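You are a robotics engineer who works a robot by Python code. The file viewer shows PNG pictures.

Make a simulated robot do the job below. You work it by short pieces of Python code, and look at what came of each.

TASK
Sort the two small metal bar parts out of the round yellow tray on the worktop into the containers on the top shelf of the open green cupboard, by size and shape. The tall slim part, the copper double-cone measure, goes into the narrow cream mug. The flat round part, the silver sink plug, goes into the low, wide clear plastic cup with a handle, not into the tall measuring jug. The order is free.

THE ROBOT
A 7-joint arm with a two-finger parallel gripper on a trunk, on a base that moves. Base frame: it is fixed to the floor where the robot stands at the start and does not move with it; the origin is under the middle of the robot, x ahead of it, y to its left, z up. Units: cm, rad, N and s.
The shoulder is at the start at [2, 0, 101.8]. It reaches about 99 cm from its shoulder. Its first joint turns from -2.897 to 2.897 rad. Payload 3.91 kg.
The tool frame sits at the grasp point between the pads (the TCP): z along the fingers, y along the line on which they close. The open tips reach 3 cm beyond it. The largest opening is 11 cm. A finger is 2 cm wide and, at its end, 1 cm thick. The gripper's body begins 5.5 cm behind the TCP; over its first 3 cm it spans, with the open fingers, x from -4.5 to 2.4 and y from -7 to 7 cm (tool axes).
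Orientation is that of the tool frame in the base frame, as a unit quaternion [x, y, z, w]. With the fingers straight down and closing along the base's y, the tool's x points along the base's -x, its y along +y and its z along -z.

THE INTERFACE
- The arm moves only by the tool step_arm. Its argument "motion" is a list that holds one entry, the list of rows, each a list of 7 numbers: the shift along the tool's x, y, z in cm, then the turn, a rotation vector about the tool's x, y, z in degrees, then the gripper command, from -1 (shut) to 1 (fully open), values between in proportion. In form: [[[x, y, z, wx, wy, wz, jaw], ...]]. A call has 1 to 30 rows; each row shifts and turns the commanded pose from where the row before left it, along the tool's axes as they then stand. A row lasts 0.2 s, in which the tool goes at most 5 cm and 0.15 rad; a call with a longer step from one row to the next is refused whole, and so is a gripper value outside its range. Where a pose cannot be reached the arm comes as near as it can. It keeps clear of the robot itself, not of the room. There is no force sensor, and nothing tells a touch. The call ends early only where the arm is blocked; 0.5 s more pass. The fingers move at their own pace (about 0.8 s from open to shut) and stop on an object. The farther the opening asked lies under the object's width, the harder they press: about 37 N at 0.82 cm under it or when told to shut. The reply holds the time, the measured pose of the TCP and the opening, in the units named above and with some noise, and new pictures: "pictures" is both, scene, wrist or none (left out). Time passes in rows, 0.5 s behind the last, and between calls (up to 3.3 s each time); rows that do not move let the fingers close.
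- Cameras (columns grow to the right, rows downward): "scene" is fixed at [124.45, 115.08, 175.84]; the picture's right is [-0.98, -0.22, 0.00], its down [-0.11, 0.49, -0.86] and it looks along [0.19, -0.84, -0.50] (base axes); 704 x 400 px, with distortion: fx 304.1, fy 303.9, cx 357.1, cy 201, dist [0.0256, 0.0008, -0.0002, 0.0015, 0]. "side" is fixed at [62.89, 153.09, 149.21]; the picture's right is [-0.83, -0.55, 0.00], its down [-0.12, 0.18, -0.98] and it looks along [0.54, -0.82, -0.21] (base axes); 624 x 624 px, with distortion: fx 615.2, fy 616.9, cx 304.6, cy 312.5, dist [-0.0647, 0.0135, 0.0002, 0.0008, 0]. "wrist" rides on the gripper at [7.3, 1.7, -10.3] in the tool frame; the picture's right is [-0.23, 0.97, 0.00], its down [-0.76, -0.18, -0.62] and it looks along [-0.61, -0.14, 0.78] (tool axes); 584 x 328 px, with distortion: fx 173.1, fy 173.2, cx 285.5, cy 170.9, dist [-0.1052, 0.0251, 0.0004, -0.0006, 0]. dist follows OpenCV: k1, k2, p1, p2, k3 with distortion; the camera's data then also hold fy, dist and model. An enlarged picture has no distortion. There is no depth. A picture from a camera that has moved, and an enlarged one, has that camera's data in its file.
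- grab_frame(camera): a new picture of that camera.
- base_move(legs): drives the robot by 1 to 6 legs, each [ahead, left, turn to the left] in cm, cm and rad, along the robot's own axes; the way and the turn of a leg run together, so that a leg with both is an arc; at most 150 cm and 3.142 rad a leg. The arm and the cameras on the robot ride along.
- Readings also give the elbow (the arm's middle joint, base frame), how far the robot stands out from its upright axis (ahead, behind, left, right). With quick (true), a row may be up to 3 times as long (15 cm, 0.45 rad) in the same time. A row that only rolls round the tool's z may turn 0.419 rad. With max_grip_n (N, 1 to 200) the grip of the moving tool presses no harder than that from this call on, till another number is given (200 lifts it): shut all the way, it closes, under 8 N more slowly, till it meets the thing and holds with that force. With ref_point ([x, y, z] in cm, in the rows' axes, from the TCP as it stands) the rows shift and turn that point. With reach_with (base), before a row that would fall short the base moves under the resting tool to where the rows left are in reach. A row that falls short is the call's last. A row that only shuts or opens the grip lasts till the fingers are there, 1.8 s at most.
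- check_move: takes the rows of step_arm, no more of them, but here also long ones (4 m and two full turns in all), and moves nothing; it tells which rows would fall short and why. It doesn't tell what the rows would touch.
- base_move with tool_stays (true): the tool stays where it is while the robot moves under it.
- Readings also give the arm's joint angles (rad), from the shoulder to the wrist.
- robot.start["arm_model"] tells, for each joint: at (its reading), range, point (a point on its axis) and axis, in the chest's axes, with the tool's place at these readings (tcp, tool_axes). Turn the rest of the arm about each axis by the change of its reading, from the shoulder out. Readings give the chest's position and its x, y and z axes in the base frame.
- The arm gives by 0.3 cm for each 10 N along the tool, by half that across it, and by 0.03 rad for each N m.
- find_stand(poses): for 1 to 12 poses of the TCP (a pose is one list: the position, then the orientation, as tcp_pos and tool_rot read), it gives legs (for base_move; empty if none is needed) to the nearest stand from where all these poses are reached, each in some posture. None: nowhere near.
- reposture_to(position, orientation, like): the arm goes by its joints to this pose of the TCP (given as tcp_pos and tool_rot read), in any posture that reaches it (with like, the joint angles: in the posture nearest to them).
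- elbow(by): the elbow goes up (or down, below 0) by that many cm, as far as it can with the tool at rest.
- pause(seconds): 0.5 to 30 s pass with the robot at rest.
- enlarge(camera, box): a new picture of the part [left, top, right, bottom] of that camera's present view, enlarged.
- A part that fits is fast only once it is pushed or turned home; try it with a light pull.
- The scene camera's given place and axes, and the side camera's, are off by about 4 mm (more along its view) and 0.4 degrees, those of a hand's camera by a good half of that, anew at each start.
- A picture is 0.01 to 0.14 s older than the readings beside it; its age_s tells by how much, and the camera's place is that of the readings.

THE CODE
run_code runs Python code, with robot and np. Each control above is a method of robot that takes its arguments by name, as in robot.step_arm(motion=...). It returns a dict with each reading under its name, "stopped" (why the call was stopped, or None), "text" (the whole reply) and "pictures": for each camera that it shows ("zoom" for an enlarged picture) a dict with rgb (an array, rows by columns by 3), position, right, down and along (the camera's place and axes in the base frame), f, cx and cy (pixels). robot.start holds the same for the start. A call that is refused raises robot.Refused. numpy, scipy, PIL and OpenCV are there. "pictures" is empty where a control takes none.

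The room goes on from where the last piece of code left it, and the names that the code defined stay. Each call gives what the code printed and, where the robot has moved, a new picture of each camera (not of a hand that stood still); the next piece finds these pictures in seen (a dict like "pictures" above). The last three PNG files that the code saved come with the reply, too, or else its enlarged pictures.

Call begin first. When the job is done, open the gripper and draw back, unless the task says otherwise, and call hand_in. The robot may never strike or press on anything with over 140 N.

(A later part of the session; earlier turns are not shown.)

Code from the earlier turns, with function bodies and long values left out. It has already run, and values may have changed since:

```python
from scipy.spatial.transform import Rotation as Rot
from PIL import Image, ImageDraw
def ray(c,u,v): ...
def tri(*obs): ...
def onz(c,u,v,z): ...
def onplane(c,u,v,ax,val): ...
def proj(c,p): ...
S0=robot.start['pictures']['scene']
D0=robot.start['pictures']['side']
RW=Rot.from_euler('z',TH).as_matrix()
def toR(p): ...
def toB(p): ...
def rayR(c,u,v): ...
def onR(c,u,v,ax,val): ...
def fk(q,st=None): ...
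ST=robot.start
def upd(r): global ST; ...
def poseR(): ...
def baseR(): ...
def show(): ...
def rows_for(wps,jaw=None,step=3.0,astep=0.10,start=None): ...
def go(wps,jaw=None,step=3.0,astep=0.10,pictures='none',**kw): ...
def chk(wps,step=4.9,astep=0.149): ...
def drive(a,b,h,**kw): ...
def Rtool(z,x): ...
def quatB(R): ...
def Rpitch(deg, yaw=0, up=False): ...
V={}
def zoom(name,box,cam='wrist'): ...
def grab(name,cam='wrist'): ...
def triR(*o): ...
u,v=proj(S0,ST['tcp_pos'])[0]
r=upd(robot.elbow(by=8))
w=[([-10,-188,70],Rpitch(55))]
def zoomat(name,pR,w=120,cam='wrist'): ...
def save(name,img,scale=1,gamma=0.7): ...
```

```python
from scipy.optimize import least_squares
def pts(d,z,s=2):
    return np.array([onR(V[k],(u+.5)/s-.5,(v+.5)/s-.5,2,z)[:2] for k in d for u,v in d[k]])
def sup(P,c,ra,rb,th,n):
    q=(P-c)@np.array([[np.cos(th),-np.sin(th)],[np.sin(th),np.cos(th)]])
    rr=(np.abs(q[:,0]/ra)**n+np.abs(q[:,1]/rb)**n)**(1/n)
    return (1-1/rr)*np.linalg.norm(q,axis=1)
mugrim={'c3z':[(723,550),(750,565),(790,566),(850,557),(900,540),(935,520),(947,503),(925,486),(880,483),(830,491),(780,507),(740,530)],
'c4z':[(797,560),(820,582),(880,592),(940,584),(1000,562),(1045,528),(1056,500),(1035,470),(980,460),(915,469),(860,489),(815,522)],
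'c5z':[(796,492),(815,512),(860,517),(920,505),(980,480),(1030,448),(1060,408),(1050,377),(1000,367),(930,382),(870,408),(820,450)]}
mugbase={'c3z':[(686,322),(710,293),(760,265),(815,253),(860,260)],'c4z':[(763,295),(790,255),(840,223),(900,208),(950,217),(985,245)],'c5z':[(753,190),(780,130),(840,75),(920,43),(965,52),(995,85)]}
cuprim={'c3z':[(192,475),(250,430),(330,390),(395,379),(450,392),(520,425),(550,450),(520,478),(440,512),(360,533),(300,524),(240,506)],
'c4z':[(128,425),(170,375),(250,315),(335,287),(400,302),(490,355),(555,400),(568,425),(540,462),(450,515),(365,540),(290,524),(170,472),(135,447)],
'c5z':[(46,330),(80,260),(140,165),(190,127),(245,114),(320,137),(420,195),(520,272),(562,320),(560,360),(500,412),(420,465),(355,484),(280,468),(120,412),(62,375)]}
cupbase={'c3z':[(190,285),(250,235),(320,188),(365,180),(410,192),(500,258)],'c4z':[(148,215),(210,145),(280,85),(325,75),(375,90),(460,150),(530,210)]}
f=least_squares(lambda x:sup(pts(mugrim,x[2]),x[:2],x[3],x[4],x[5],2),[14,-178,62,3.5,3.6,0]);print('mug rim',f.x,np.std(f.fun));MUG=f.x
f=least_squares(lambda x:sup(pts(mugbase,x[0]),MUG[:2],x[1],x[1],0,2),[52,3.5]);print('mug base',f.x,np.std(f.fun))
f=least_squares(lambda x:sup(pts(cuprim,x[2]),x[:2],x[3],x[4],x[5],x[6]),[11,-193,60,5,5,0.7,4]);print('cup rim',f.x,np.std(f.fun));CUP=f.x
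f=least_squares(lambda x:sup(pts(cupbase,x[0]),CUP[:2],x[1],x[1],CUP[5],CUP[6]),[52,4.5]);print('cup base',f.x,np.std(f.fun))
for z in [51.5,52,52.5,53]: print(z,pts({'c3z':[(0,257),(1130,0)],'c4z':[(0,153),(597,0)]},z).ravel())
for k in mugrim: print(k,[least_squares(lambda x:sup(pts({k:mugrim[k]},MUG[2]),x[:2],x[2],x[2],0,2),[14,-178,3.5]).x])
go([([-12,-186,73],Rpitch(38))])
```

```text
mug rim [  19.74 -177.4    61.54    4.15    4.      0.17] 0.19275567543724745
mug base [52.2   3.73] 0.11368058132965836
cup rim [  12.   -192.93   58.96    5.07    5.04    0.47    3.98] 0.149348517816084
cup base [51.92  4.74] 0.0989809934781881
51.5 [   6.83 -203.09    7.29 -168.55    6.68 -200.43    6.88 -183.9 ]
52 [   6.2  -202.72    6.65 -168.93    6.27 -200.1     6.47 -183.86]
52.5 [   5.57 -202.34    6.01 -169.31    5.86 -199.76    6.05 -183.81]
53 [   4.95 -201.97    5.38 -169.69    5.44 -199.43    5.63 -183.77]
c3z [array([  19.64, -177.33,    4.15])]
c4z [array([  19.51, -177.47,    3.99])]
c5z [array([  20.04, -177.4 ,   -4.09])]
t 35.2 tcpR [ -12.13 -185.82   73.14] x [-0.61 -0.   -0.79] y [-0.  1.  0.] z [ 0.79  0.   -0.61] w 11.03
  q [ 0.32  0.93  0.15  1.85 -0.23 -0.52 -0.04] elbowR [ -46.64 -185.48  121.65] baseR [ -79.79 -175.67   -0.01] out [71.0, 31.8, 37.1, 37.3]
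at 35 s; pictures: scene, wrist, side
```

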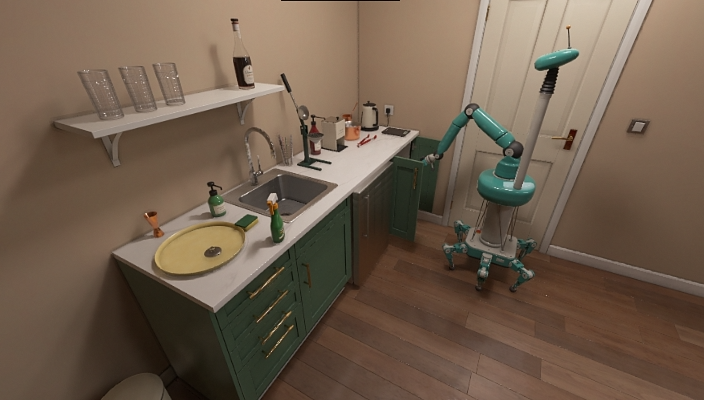

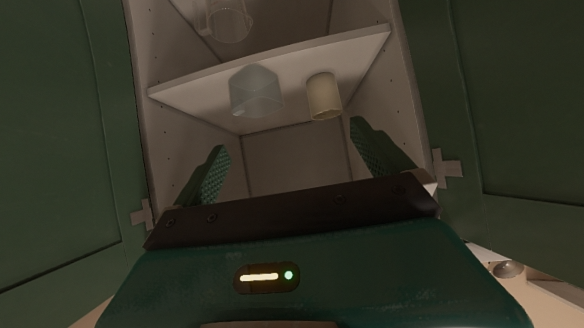

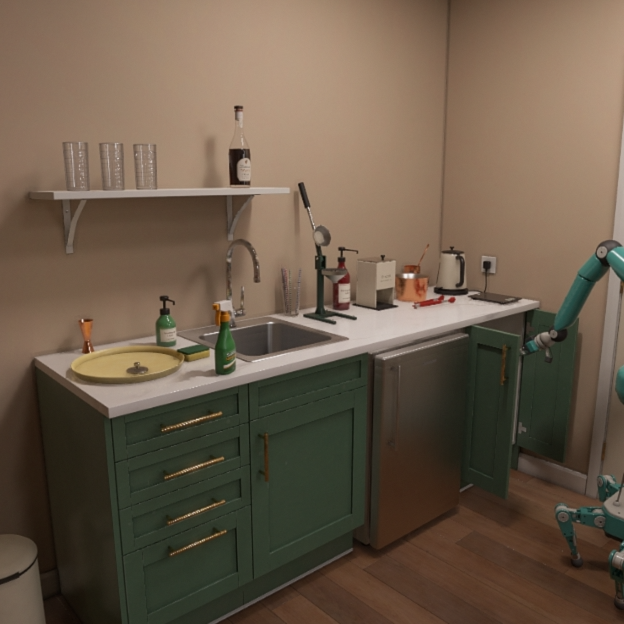

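```python
zoomat('c6z',[13,-186,57],150)
go([([-12,-188,74],Rpitch(3))])
zoom('t1',[130,60,450,240])
go([([0,-188,70],Rpitch(-3))])
zoom('t2',[130,60,450,240])
for n in ['c6z','t1','t2']: save(n,V[n]['rgb'],2,0.6)
```

```text
t 37.0 tcpR [ -11.96 -187.92   73.88] x [-0.05 -0.   -1.  ] y [ 0.  1. -0.] z [ 1.   -0.   -0.05] w 11.03
  q [ 0.4   1.16  0.15  1.82 -0.34 -1.31 -0.08] elbowR [ -44.01 -189.24  113.3 ] baseR [ -79.79 -175.66   -0.01] out [71.2, 31.8, 37.1, 37.3]
t 38.5 tcpR [   0.09 -188.02   70.19] x [ 0.05 -0.   -1.  ] y [ 0.  1. -0.] z [ 1.   -0.    0.05] w 11.03
  q [ 0.32  1.43  0.17  1.28 -0.34 -1.16 -0.02] elbowR [ -41.52 -187.56  103.29] baseR [ -79.8  -175.68   -0.01] out [83.2, 31.8, 37.1, 37.3]
at 38 s; pictures: scene, wrist, side, c6z.png, t1.png, t2.png
```

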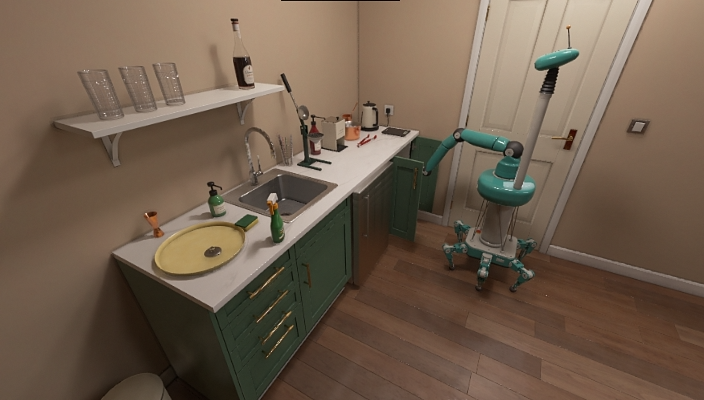

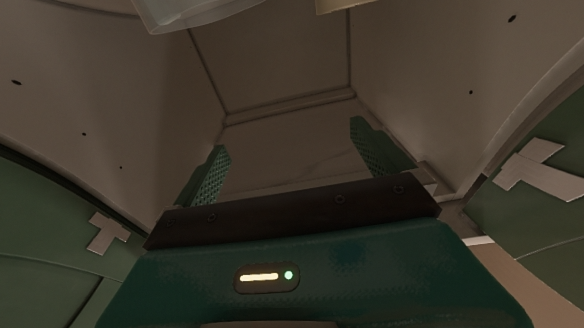

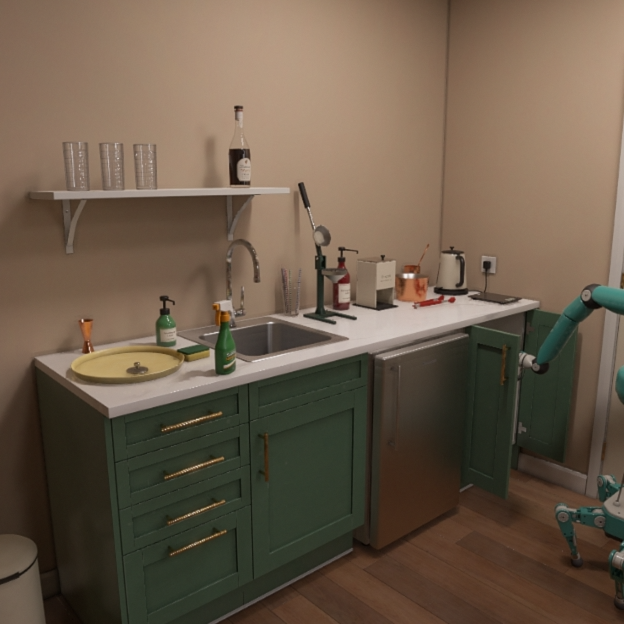

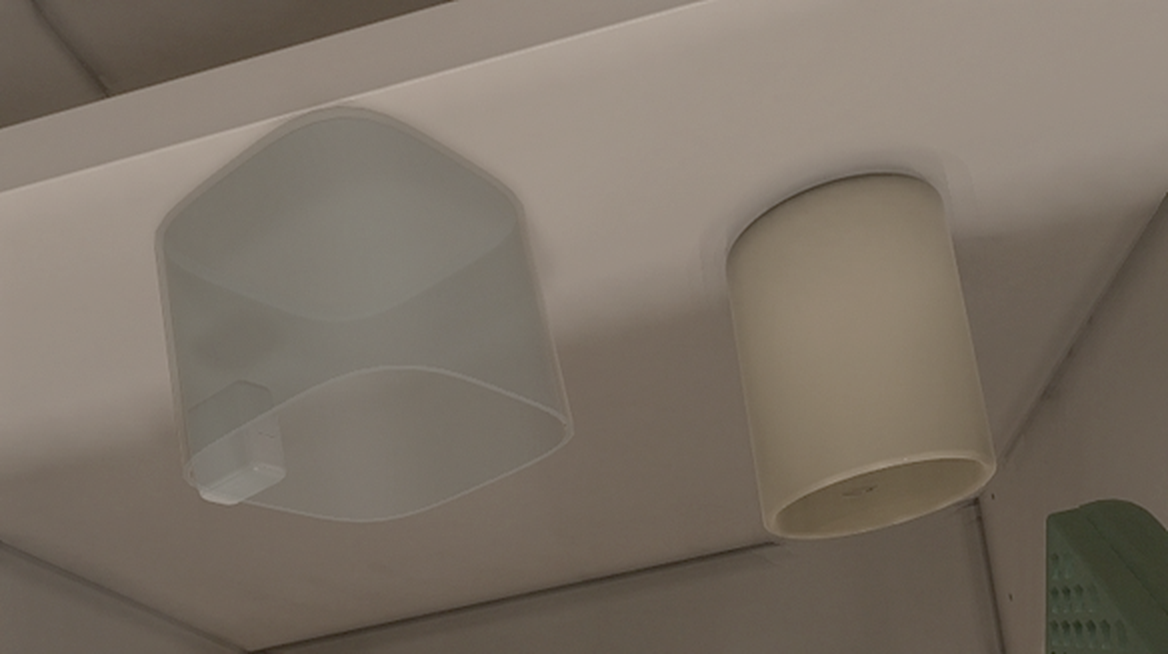

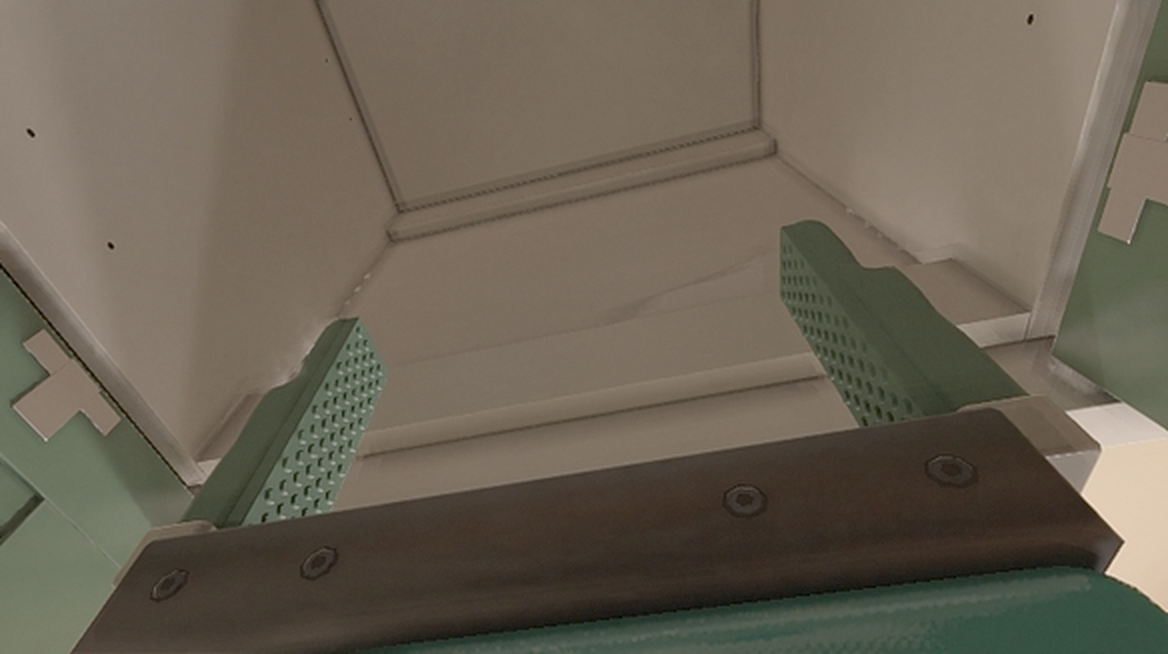

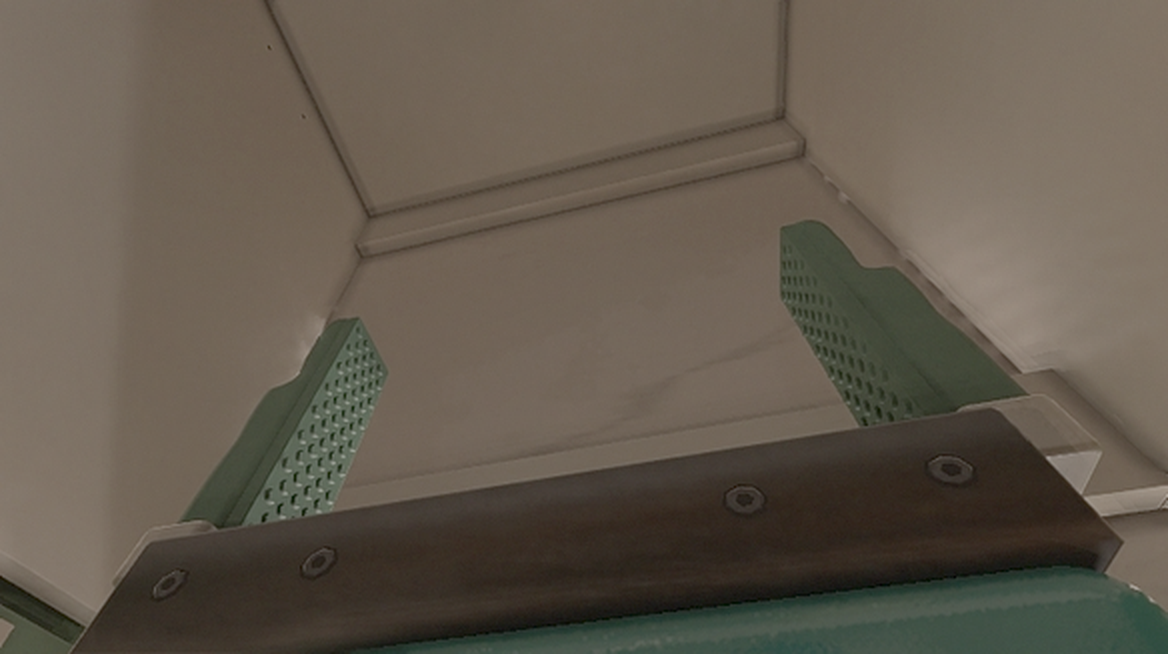

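```python
def T2(*o): return triR(*[(V[k],(u+.5)/2-.5,(v+.5)/2-.5) for k,u,v in o])
print('rail front left',T2(('t1',1030,313),('t2',1160,487)))
print('rail rear left',T2(('t1',952,258),('t2',1052,370)))
for a in [4,5,6]: print(onR(V['t1'],515,156,0,a),onR(V['t1'],100,231,0,a),onR(V['t1'],515,170,0,a))
print('counter edge',onR(V['t1'],545,203,0,0))
go([([-30,-186,78],Rpitch(30)),([-35,-180,115],Rpitch(30))])
zoom('b1',[0,480,144,624],'side')
zoom('b2',[70,330,210,400],'scene')
```

```text
rail front left (array([   5.76, -165.21,   86.1 ]), [0.29, 0.29])
rail rear left (array([  13.44, -165.12,   85.84]), [0.1, 0.1])
[   4.   -166.21   84.79] [   4.   -214.05   84.77] [   4.   -165.83   86.53]
[   5.   -165.47   85.46] [   5.   -215.11   85.44] [   5.   -165.07   87.26]
[   6.   -164.72   86.12] [   6.   -216.17   86.11] [   6.   -164.31   87.99]
counter edge [   0.   -165.24   88.09]
t 42.1 tcpR [ -31.52 -184.13   88.93] x [-0.49  0.   -0.87] y [-0.  1.  0.] z [ 0.87  0.   -0.49] w 11.03
  q [ 0.42  0.32  0.14  2.56 -0.33 -0.79  0.05] elbowR [ -63.32 -181.67  136.11] baseR [ -79.79 -175.67   -0.01] out [51.6, 31.8, 37.1, 37.3]
at 42 s; pictures: scene, wrist, side, 050_zoom.png, 051_zoom.png
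```

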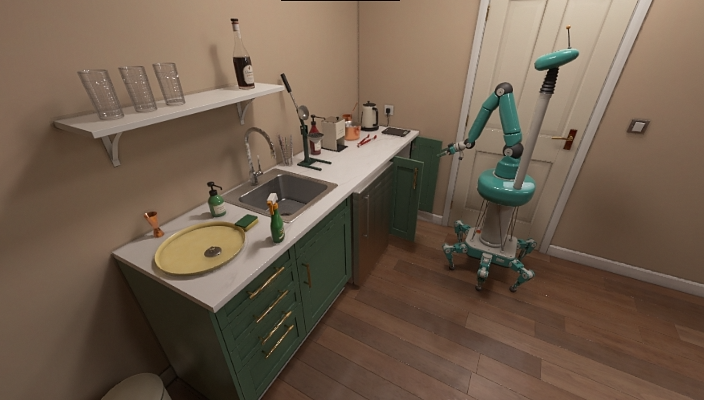

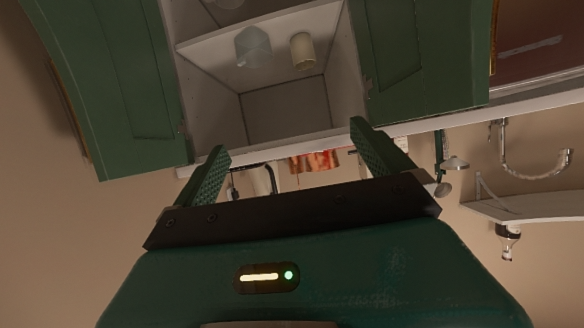

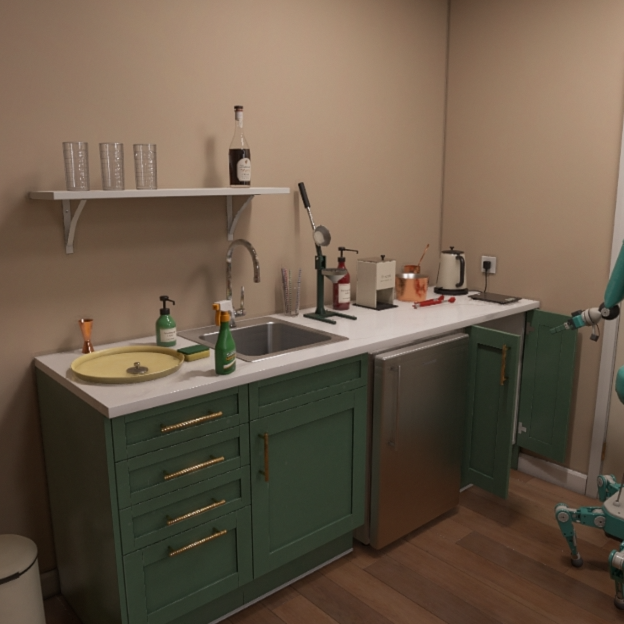

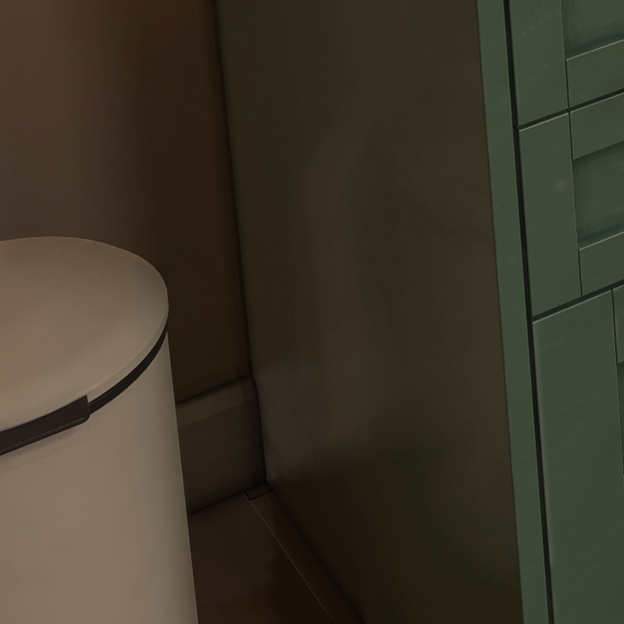

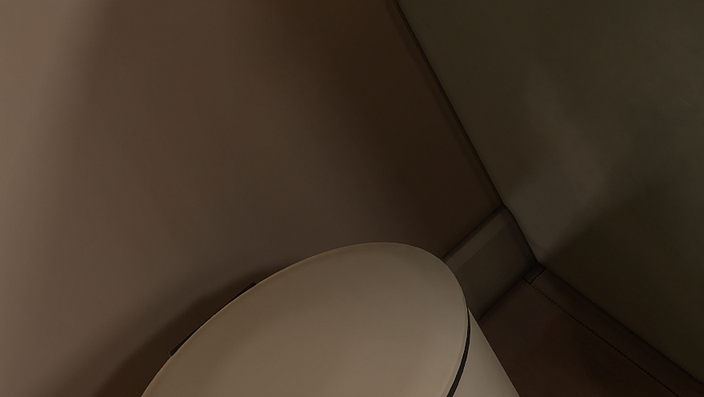

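```python
for z in [35,40,45]:
    print(z,[onR(V['b1'],u,v,2,z)[:2] for u,v in [(40,237),(168,300),(90,395),(0,430)]],[onR(V['b2'],u,v,2,z)[:2] for u,v in [(143,395),(260,280),(380,243),(467,310),(447,395)]])
def go(wps,jaw=None,step=3.0,astep=0.10,pictures='none',**kw):
    rows=rows_for(wps,jaw,step,astep)
    for i in range(0,len(rows),30):
        r=upd(robot.step_arm(motion=[rows[i:i+30]],pictures=pictures,**kw))
        if r['stopped']: print(r['text']);break
        if not r['text'].startswith('clock'): print(r['text'].split('clock')[0])
    err=np.linalg.norm(poseR()[0]-np.array(wps[-1][0]))
    show()
    if err>1.0: print(r['text']);raise RuntimeError('fell short by %.1f'%err)
    return r
drive(-110,-160,0.0)
a,b,h=baseR()
go([([a+58,b-4,100],Rpitch(45)),([a+52,b,122],Rpitch(70))])
drive(-100,-20,0.0)
```

```text
35 [array([53.95, 17.06]), array([38.51, 12.14]), array([30.25, 20.13]), array([30.28, 26.09])] [array([52.56, 29.82]), array([53.98, 19.73]), array([47.89, 12.68]), array([35.28, 12.69]), array([30.14, 17.84])]
40 [array([45.14, 18.96]), array([30.38, 14.25]), array([22.49, 21.89]), array([22.51, 27.59])] [array([47.94, 30.2 ]), array([49.31, 20.46]), array([43.43, 13.66]), array([31.27, 13.67]), array([26.32, 18.64])]
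45 [array([36.34, 20.85]), array([22.25, 16.36]), array([14.72, 23.65]), array([14.74, 29.1 ])] [array([43.31, 30.57]), array([44.63, 21.19]), array([38.97, 14.65]), array([27.26, 14.66]), array([22.49, 19.44])]
t 47.1 tcpR [ -62.18 -168.43   89.04] x [-0.5  -0.01 -0.87] y [-0.01  1.   -0.  ] z [ 0.87  0.   -0.5 ] w 11.03
  q [ 0.41  0.31  0.14  2.56 -0.33 -0.78  0.05] elbowR [ -94.08 -166.22  136.75] baseR [-110.63 -160.46   -0.  ] out [51.7, 32.3, 37.2, 37.3]
t 50.6 tcpR [ -58.45 -160.5   121.92] x [-0.94 -0.   -0.34] y [-0.  1. -0.] z [ 0.34 -0.   -0.94] w 11.03
  q [ 1.22 -0.07  1.16  1.66  0.09  1.16 -0.07] elbowR [-105.78 -157.92  139.82] baseR [-110.63 -160.46   -0.  ] out [54.5, 32.3, 37.2, 37.3]
t 68.4 tcpR [-48.13 -21.26 121.91] x [-0.94 -0.01 -0.35] y [-0.01  1.   -0.  ] z [ 0.35  0.   -0.94] w 11.03
  q [ 1.22 -0.07  1.16  1.66  0.09  1.16 -0.07] elbowR [-95.44 -19.25 140.13] baseR [-100.48  -21.58    0.  ] out [54.4, 33.4, 37.2, 37.2]
at 68 s; pictures: scene, wrist, side
```

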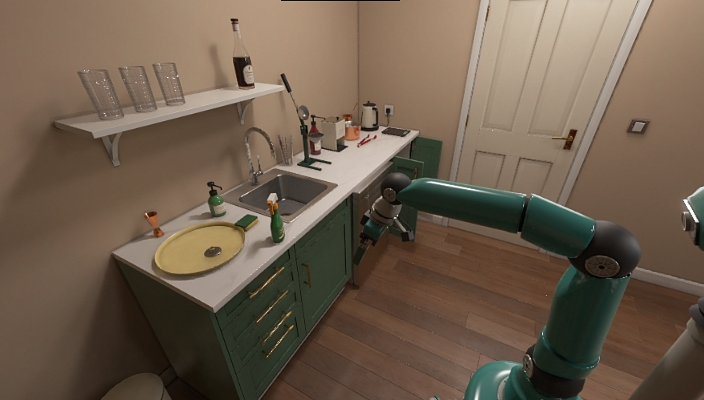

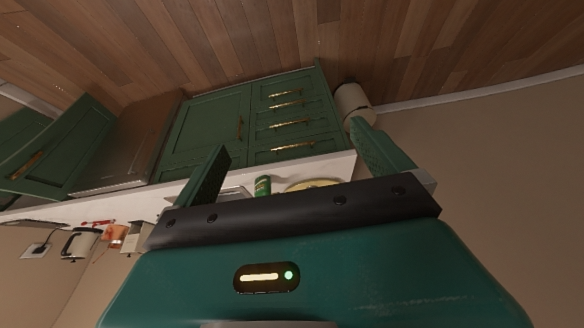

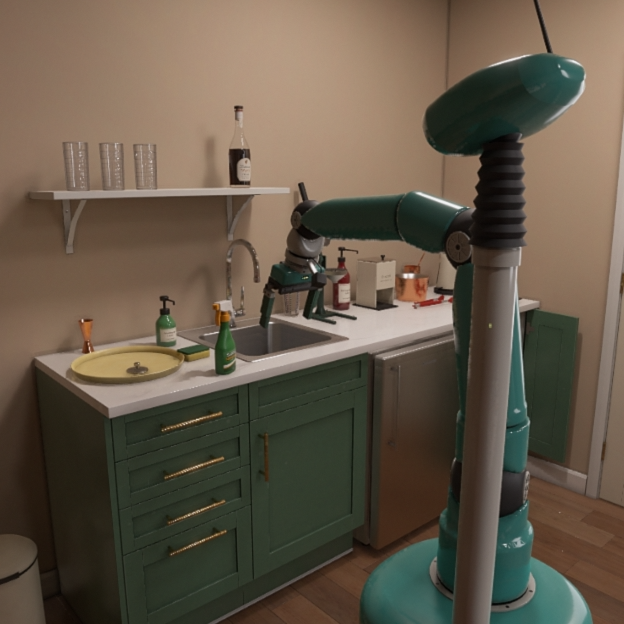

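```python
r=upd(robot.reposture_to(position=ST['tcp_pos'],orientation=ST['tool_rot'],like=[0,0,0,1.65,0,1.16,0]));show()
drive(-54,-20,0.0)
go([([14,-19.7,108],Rpitch(75))])
zoomat('p1',[23.8,-19.7,92.5],60)
go([([15,-19.7,101],Rpitch(58))])
zoomat('p2',[23.8,-19.7,92.5],90)
for n in ['p1','p2']: save(n,V[n]['rgb'],2,0.8)
```

```text
t 71.7 tcpR [-48.03 -21.34 121.97] x [-0.94 -0.01 -0.35] y [-0.01  1.    0.  ] z [ 0.35  0.   -0.94] w 11.03
  q [ 0.25 -0.02  0.24  1.66  0.01  1.15 -0.01] elbowR [-95.42 -21.24 139.91] baseR [-100.49  -21.62    0.  ] out [54.5, 33.3, 37.2, 37.2]
t 78.7 tcpR [ -2.29 -21.03 121.93] x [-0.94  0.01 -0.34] y [ 0.01  1.   -0.  ] z [ 0.34 -0.   -0.94] w 11.03
  q [ 0.25 -0.03  0.24  1.66  0.01  1.15 -0.01] elbowR [-49.64 -20.14 139.85] baseR [-54.48 -19.91  -0.01] out [54.5, 32.7, 37.2, 37.3]
t 80.7 tcpR [ 13.91 -19.48 108.09] x [-0.97  0.   -0.26] y [0. 1. 0.] z [ 0.26  0.   -0.97] w 11.03
  q [ 0.14  0.5   0.24  1.32 -0.14  1.07  0.09] elbowR [-31.12 -22.55 133.35] baseR [-54.47 -19.92  -0.01] out [71.2, 32.7, 37.2, 37.3]
t 81.9 tcpR [ 15.21 -19.75 100.9 ] x [-0.85 -0.   -0.53] y [-0.  1. -0.] z [ 0.53 -0.   -0.85] w 11.03
  q [ 0.13  0.45  0.2   1.63 -0.19  0.51  0.15] elbowR [-32.43 -22.09 134.14] baseR [-54.46 -19.91  -0.01] out [72.2, 32.7, 37.2, 37.3]
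at 82 s; pictures: scene, wrist, side, p1.png, p2.png
```

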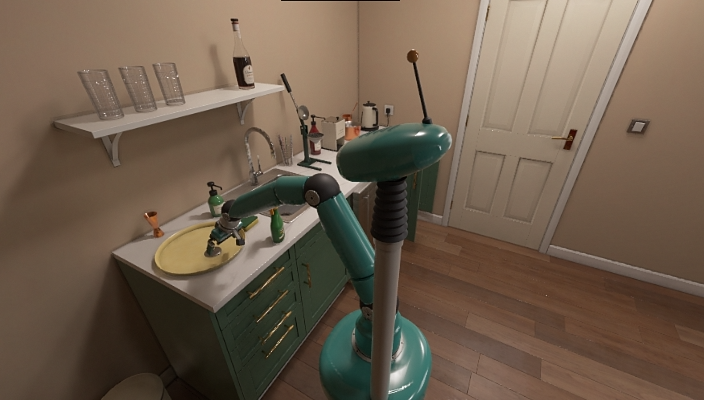

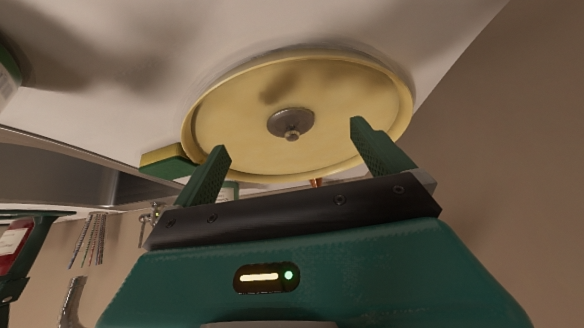

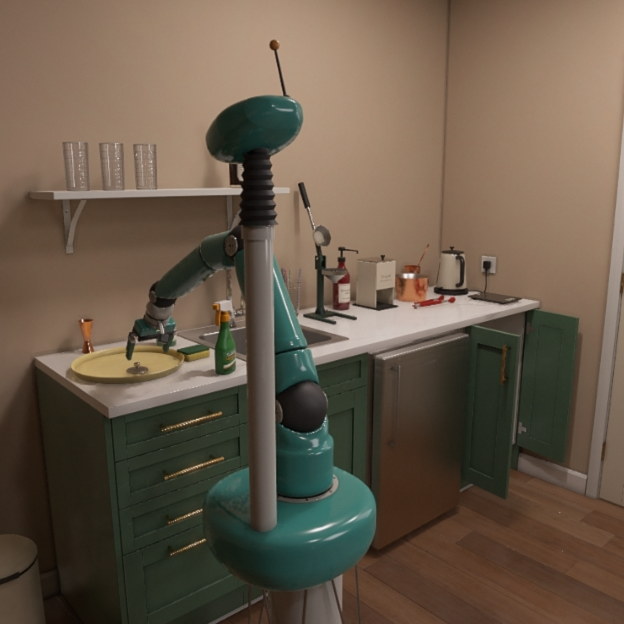

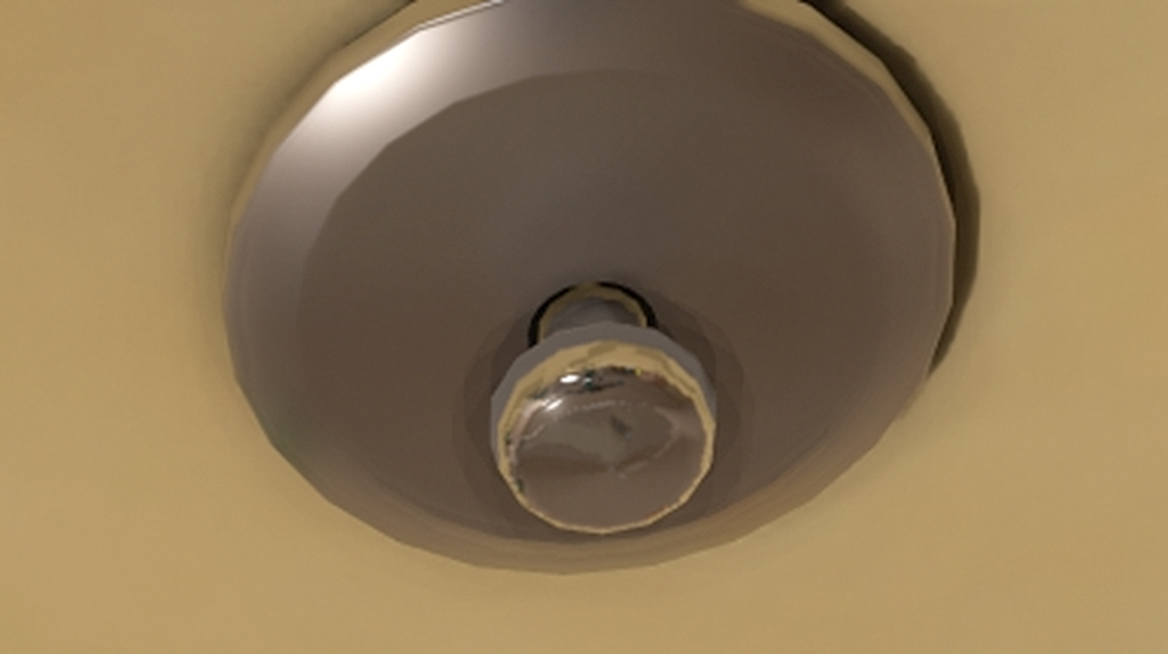

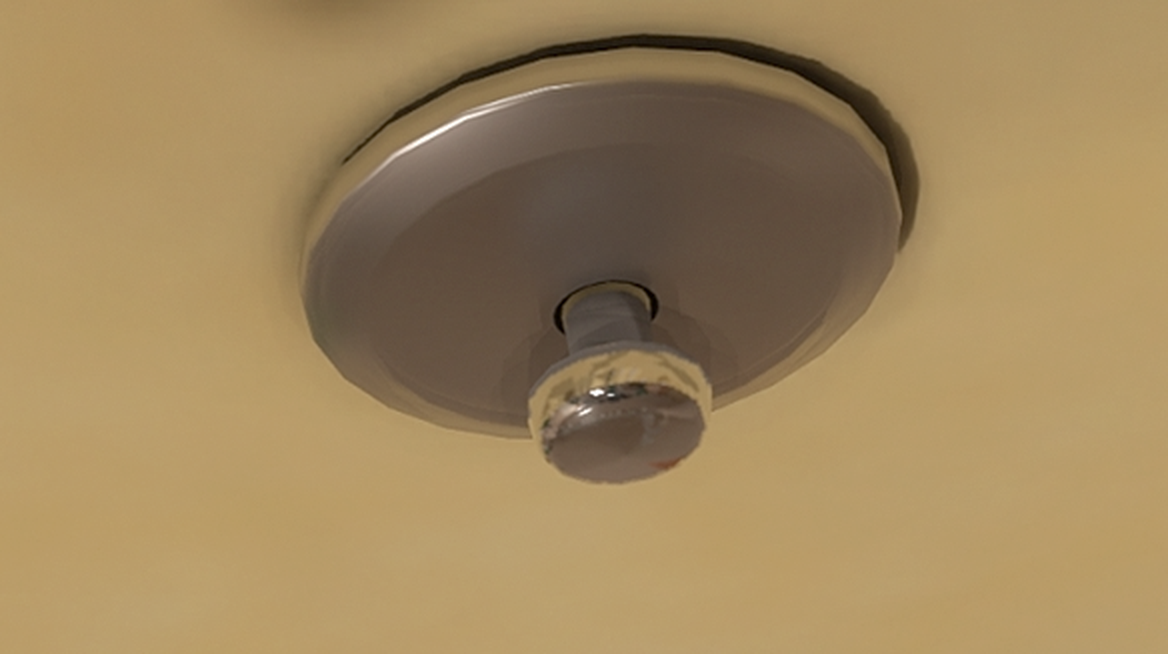

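```python
print('knob',T2(('p1',604,428),('p2',620,412)))
print('stem base',T2(('p1',593,335),('p2',606,318)))
disc={'p1':[(222,290),(240,400),(330,500),(400,545),(565,574),(735,545),(880,440),(950,310),(930,130),(335,85),(250,205)],'p2':[(302,290),(340,372),(430,425),(500,438),(760,392),(860,320),(900,240),(870,150),(740,90),(560,84),(400,152)]}
f=least_squares(lambda x:sup(pts(disc,x[2]),x[:2],x[3],x[3],0,2),[23.8,-19.7,92,3]);print('disc',f.x,np.std(f.fun))
JAW=-0.3
go([([18,-19.7,100],Rpitch(58))],jaw=JAW)
upd(robot.step_arm(motion=[[[0,0,0,0,0,0,JAW]]*3],pictures='none'));show()
c=zoomat('p3',[23.8,-19.7,94],140)
z=zoomat('p3s',[22,-19.7,96],104,'side')
def mark(name,P,s=2,gamma=0.8,lines=()):
    c=V[name];a=(255*(c['rgb']/255.)**gamma).astype(np.uint8)
    im=Image.fromarray(a).resize((a.shape[1]*s,a.shape[0]*s),Image.LANCZOS);d=ImageDraw.Draw(im)
    for p in P:
        u,v=(proj(c,toB(p))[0]+.5)*s-.5;d.ellipse([u-3,v-3,u+3,v+3],outline=(255,0,0),width=2)
    for L in lines:
        uv=(proj(c,toB(np.array(L)))+.5)*s-.5;d.line([tuple(x) for x in uv],fill=(0,255,255),width=1)
    im.save(name+'.png')
def tips():
    p,R=poseR();w=ST['width']/2
    return [p+R@np.array([x,y,3]) for x in(-1,1) for y in (-w,w)]
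mark('p3',tips());mark('p3s',tips()+[[23.8,-19.7,94.09]],1)
```

```text
knob (array([ 24.22, -19.65,  93.17]), [0.12, 0.12])
stem base (array([ 24.11, -19.63,  92.02]), [0.11, 0.11])
disc [ 24.23 -19.63  91.45   3.39] 0.09428172485347423
t 83.0 tcpR [ 17.94 -19.91  99.96] x [-0.85 -0.   -0.53] y [-0.  1. -0.] z [ 0.53  0.   -0.85] w 3.87
  q [ 0.12  0.53  0.19  1.54 -0.2   0.53  0.14] elbowR [-29.94 -22.38 132.57] baseR [-54.46 -19.91  -0.01] out [74.9, 32.7, 37.2, 37.3]
t 83.7 tcpR [ 17.97 -19.89  99.94] x [-0.85 -0.   -0.53] y [-0.  1. -0.] z [ 0.53  0.   -0.85] w 3.87
  q [ 0.12  0.53  0.19  1.54 -0.2   0.53  0.14] elbowR [-29.94 -22.38 132.57] baseR [-54.46 -19.91  -0.01] out [74.9, 32.7, 37.2, 37.3]
at 84 s; pictures: scene, wrist, side, p3.png, p3s.png
```

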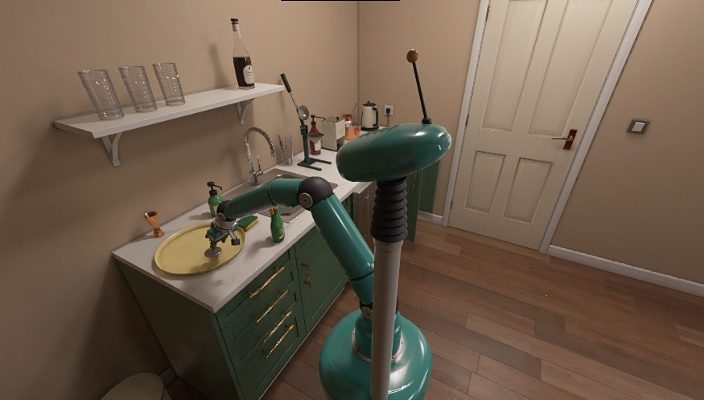

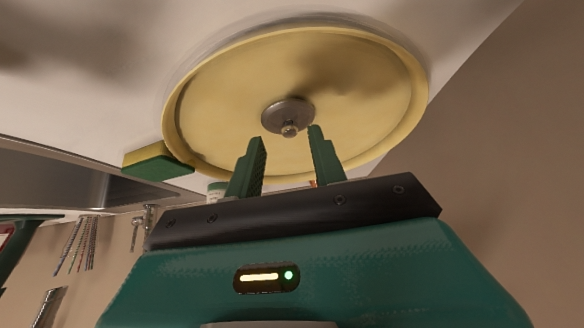

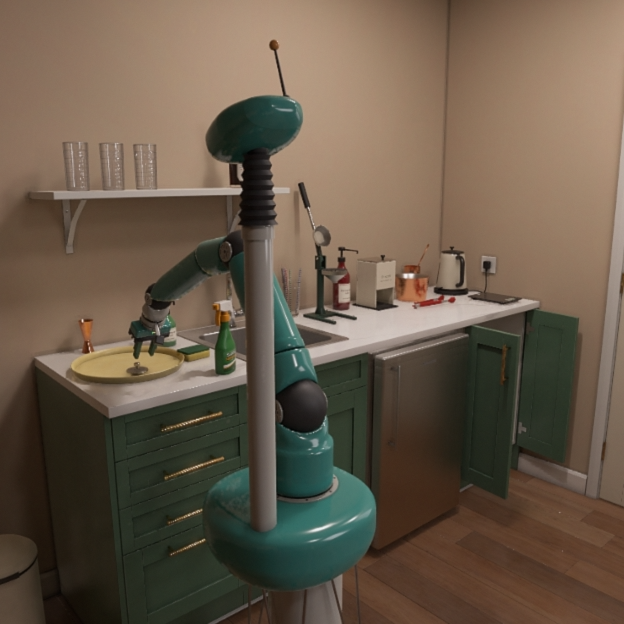

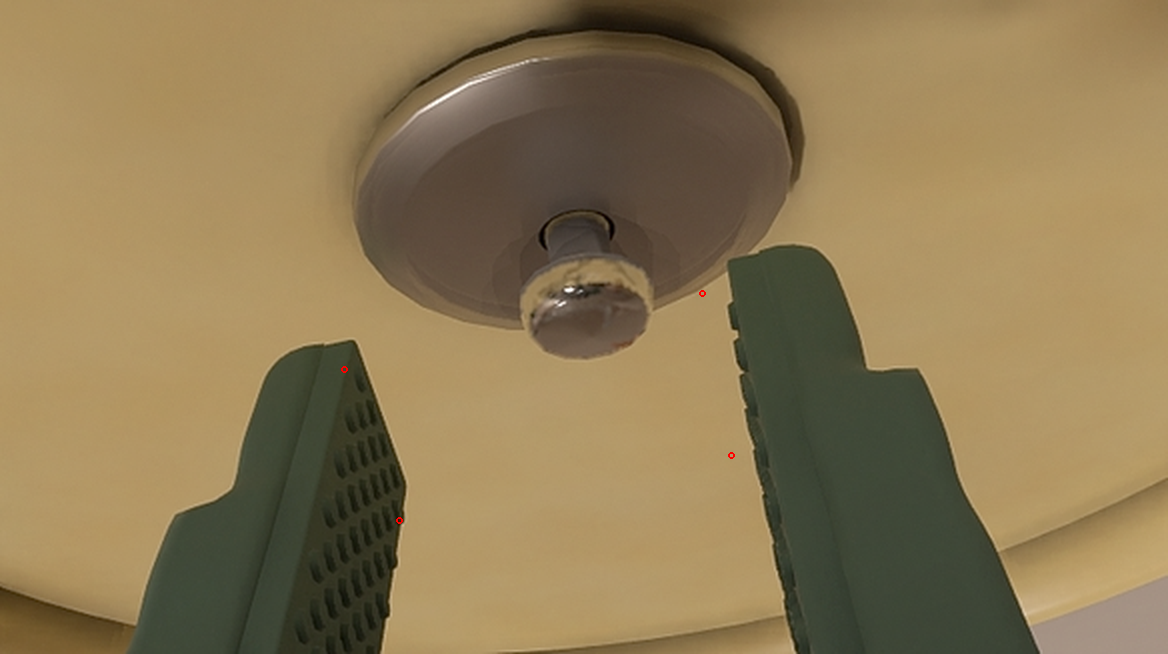

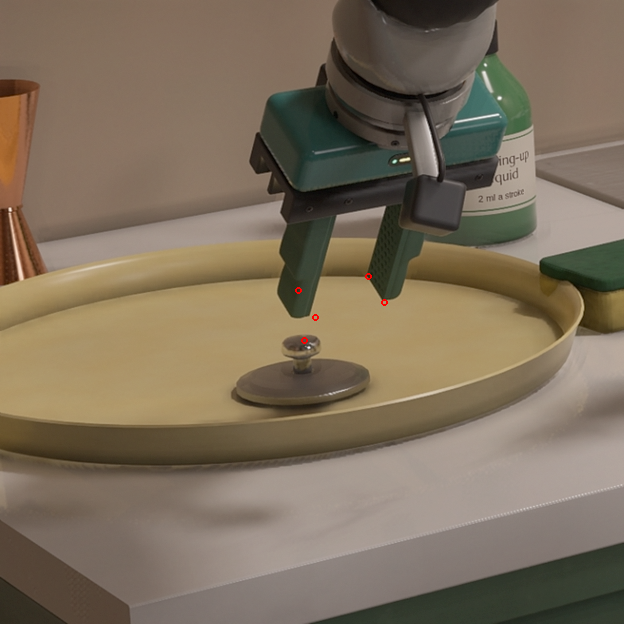

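```python
# camera axes in tool frame
p,R=poseR();c=V['p3']
CT=dict(position=R.T@(toR(c['position'])-p),**{k:R.T@(c[k]@RW) for k in['right','down','along']});print(CT)
obs=[('p3',3.87,1,1,728,260),('p3',3.87,1,-1,354,341),('p3',3.87,-1,-1,406,488),('t2',11.03,1,1,781,228),('t2',11.03,-1,1,781,297),('t2',11.03,1,-1,359,318),('t2',11.03,-1,-1,388,376)]
def res(x):
    out=[]
    for k,w,sx,sy,u,v in obs:
        c=dict(CT,f=V[k]['f'],cx=V[k]['cx'],cy=V[k]['cy']);c['position']=CT['position']+x[:3]
        out+=list((proj(c,[sx*x[4],sy*(w/2+x[3]),3])[0]-((np.array([u,v])+.5)/2-.5))/c['f']*14)
    return np.r_[out,x[:3]*0.1]
f=least_squares(res,[0,0,0,0,1.]);print(f.x,f.fun)
DC=f.x[:3]
Mct=np.stack([CT['right'],CT['down'],CT['along']],1)
DCc=Mct.T@DC;print('offset in cam axes',DCc)
def fix(c):
    if not c.get('fixed'):
        c['position']=c['position']+np.stack([c['right'],c['down'],c['along']],1)@DCc;c['fixed']=True
    return c
for k in V:
    if k not in('g1','g2','g3','b1','b2','p3s','p3s_f'): fix(V[k])
def zoom(name,box,cam='wrist'):
    z=robot.enlarge(camera=cam,box=[int(b) for b in box])['pictures']['zoom'];V[name]=fix(z) if cam=='wrist' else z;return z
def grab(name,cam='wrist'):
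    z=robot.grab_frame(camera=cam)['pictures'][cam];V[name]=fix(z) if cam=='wrist' else z;return z
print('knob',T2(('p1',604,428),('p2',620,412),('p3',587,305)))
print('stem base',T2(('p1',593,335),('p2',606,318),('p3',577,237)))
f=least_squares(lambda x:sup(pts(disc,x[2]),x[:2],x[3],x[3],0,2),[23.8,-19.7,92,3]);print('disc',f.x,np.std(f.fun))
f=least_squares(lambda x:sup(pts(mugrim,x[2]),x[:2],x[3],x[4],x[5],2),[14,-178,62,3.5,3.6,0]);print('mug rim',f.x,np.std(f.fun));MUG=f.x
f=least_squares(lambda x:sup(pts(mugbase,x[0]),MUG[:2],x[1],x[1],0,2),[52,3.5]);print('mug base',f.x,np.std(f.fun))
f=least_squares(lambda x:sup(pts(cuprim,x[2]),x[:2],x[3],x[4],x[5],x[6]),[11,-193,60,5,5,0.7,4]);print('cup rim',f.x,np.std(f.fun));CUP=f.x
f=least_squares(lambda x:sup(pts(cupbase,x[0]),CUP[:2],x[1],x[1],CUP[5],CUP[6]),[52,4.5]);print('cup base',f.x,np.std(f.fun))
```

```text
{'position': array([  7.42,   1.86, -10.18]), 'right': array([-0.23,  0.97,  0.  ]), 'down': array([-0.76, -0.18, -0.63]), 'along': array([-0.61, -0.14,  0.78])}
[-0.15 -0.21 -0.37  0.1   0.98] [-0.01  0.01 -0.    0.01  0.    0.01  0.01 -0.02 -0.    0.   -0.01  0.01
  0.01 -0.02 -0.01 -0.02 -0.04]
offset in cam axes [-0.17  0.38 -0.17]
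knob (array([ 24.42, -19.87,  93.38]), [0.11, 0.12, 0.01])
stem base (array([ 24.32, -19.86,  92.2 ]), [0.11, 0.11, 0.02])
disc [ 24.4  -19.85  91.68   3.42] 0.09028652640053114
mug rim [  19.49 -177.63   61.97    4.13    3.99    0.17] 0.13778897239795213
mug base [52.68  3.73] 0.07696821532845724
cup rim [  11.69 -193.07   59.45    5.03    5.      0.47    4.  ] 0.1148955436668683
cup base [52.44  4.67] 0.08811341755508857
at 84 s; pictures: none, as the robot has not moved
```

```python
KN=np.array([24.4,-19.87,93.4]);Rg=Rpitch(60);KT=np.array([-0.15,0,2.45])
tg=KN-Rg@KT
def settle(p,R,jaw=None,n=2,tol=0.06):
    for i in range(n):
        p0,R0=poseR()
        if np.linalg.norm(p0-p)<tol and Rot.from_matrix(R0.T@R).magnitude()<0.004: break
        upd(robot.step_arm(motion=[rows_for([(p,R)],jaw,1.0)],pictures='none'))
    show()
go([(tg+[0,0,3],Rg)],step=2)
go([(tg+[0,0,0.3],Rg)],step=1)
settle(tg,Rg)
zoomat('p4',KN,140);zoomat('p4s',KN,70,'side')
mark('p4',tips()+[KN]);save('p4s',V['p4s']['rgb'],1,0.8)
```

```text
t 84.8 tcpR [ 22.88 -19.85  98.43] x [-0.86 -0.   -0.51] y [ 0.  1. -0.] z [ 0.51 -0.   -0.86] w 3.87
  q [ 0.1   0.69  0.19  1.31 -0.2   0.63  0.13] elbowR [-25.47 -22.59 128.45] baseR [-54.47 -19.92  -0.01] out [79.9, 32.7, 37.2, 37.3]
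t 85.7 tcpR [ 23.03 -19.97  95.7 ] x [-0.86  0.   -0.5 ] y [-0.    1.    0.01] z [ 0.5   0.01 -0.86] w 3.87
  q [ 0.1   0.72  0.18  1.32 -0.2   0.59  0.13] elbowR [-24.66 -22.48 127.98] baseR [-54.46 -19.91  -0.01] out [80.1, 32.7, 37.2, 37.3]
t 86.9 tcpR [ 23.11 -19.83  95.36] x [-0.87 -0.   -0.5 ] y [-0.  1. -0.] z [ 0.5  -0.   -0.87] w 3.87
  q [ 0.09  0.72  0.17  1.32 -0.21  0.59  0.14] elbowR [-24.79 -22.54 127.29] baseR [-54.46 -19.91  -0.01] out [80.0, 32.7, 37.2, 37.3]
at 87 s; pictures: scene, wrist, side, p4.png, p4s.png
```

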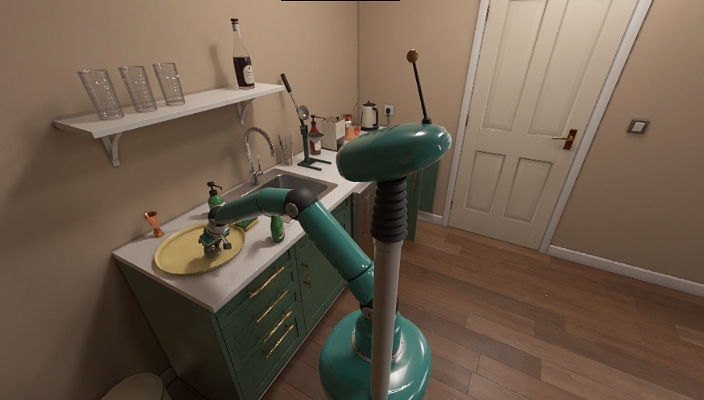

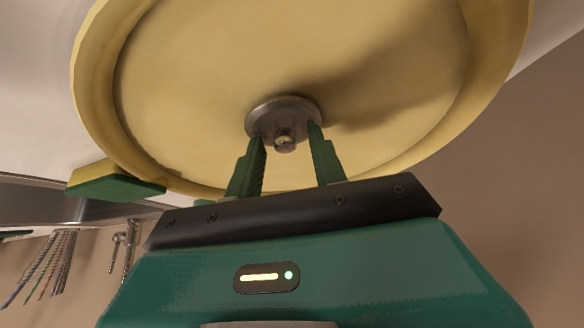

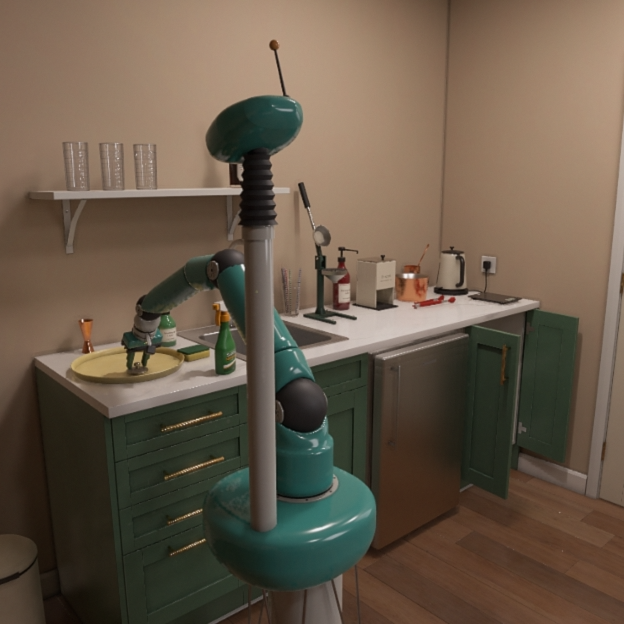

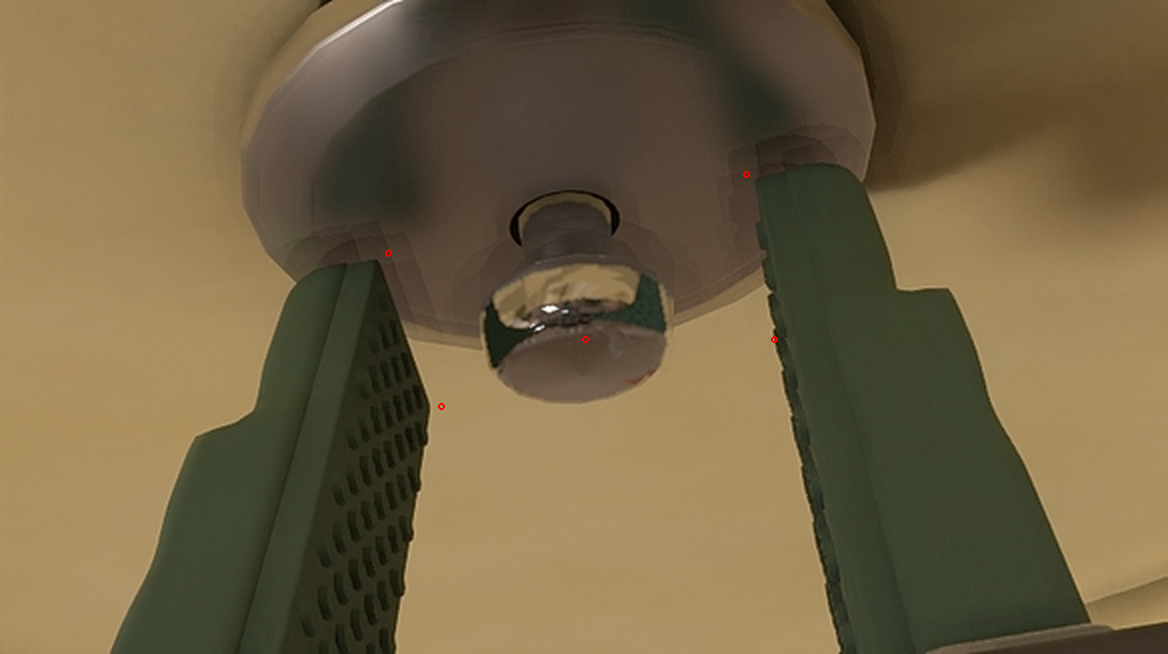

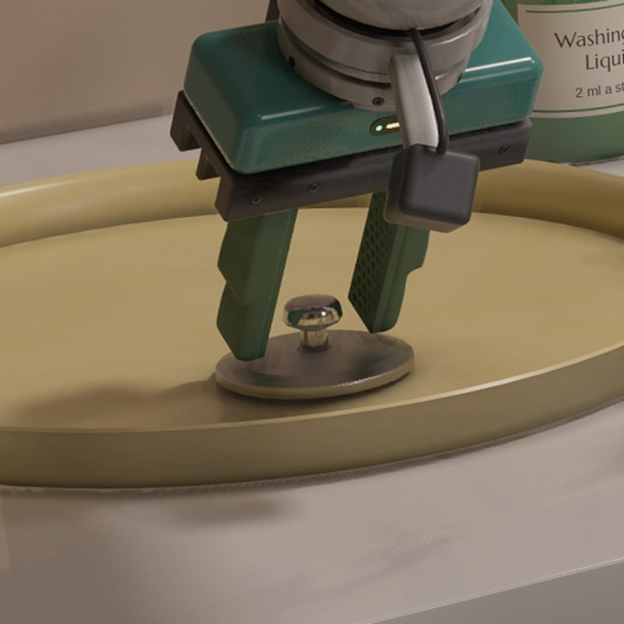

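```python
JAW=-1.0
upd(robot.step_arm(motion=[[[0,0,0,0,0,0,-1]]*4],max_grip_n=25,pictures='none'));show()
PG=poseR()
zoomat('p5',KN,140)
go([(PG[0]+[0,0,5],Rg)],step=1)
p,R=poseR()
zoomat('p6',p+R@KT,140);zoomat('p6s',p+R@KT,70,'side')
save('p5',V['p5']['rgb'],1,0.8);save('p6',V['p6']['rgb'],1,0.8);save('p6s',V['p6s']['rgb'],1,0.8)
```

```text
t 88.7 tcpR [ 23.24 -19.95  95.49] x [-0.87  0.   -0.5 ] y [0. 1. 0.] z [ 0.5   0.   -0.87] w 1.91
  q [ 0.09  0.73  0.18  1.32 -0.2   0.59  0.14] elbowR [-24.52 -22.38 127.43] baseR [-54.46 -19.91  -0.01] out [80.0, 32.7, 37.2, 37.3]
t 90.4 tcpR [ 23.02 -19.66 100.37] x [-0.86  0.   -0.5 ] y [ 0.  1. -0.] z [ 0.5  -0.   -0.86] w 1.91
  q [ 0.1   0.67  0.19  1.28 -0.19  0.67  0.12] elbowR [-25.84 -22.26 128.85] baseR [-54.46 -19.91  -0.01] out [80.0, 32.7, 37.2, 37.3]
at 90 s; pictures: scene, wrist, side, p5.png, p6.png, p6s.png
```

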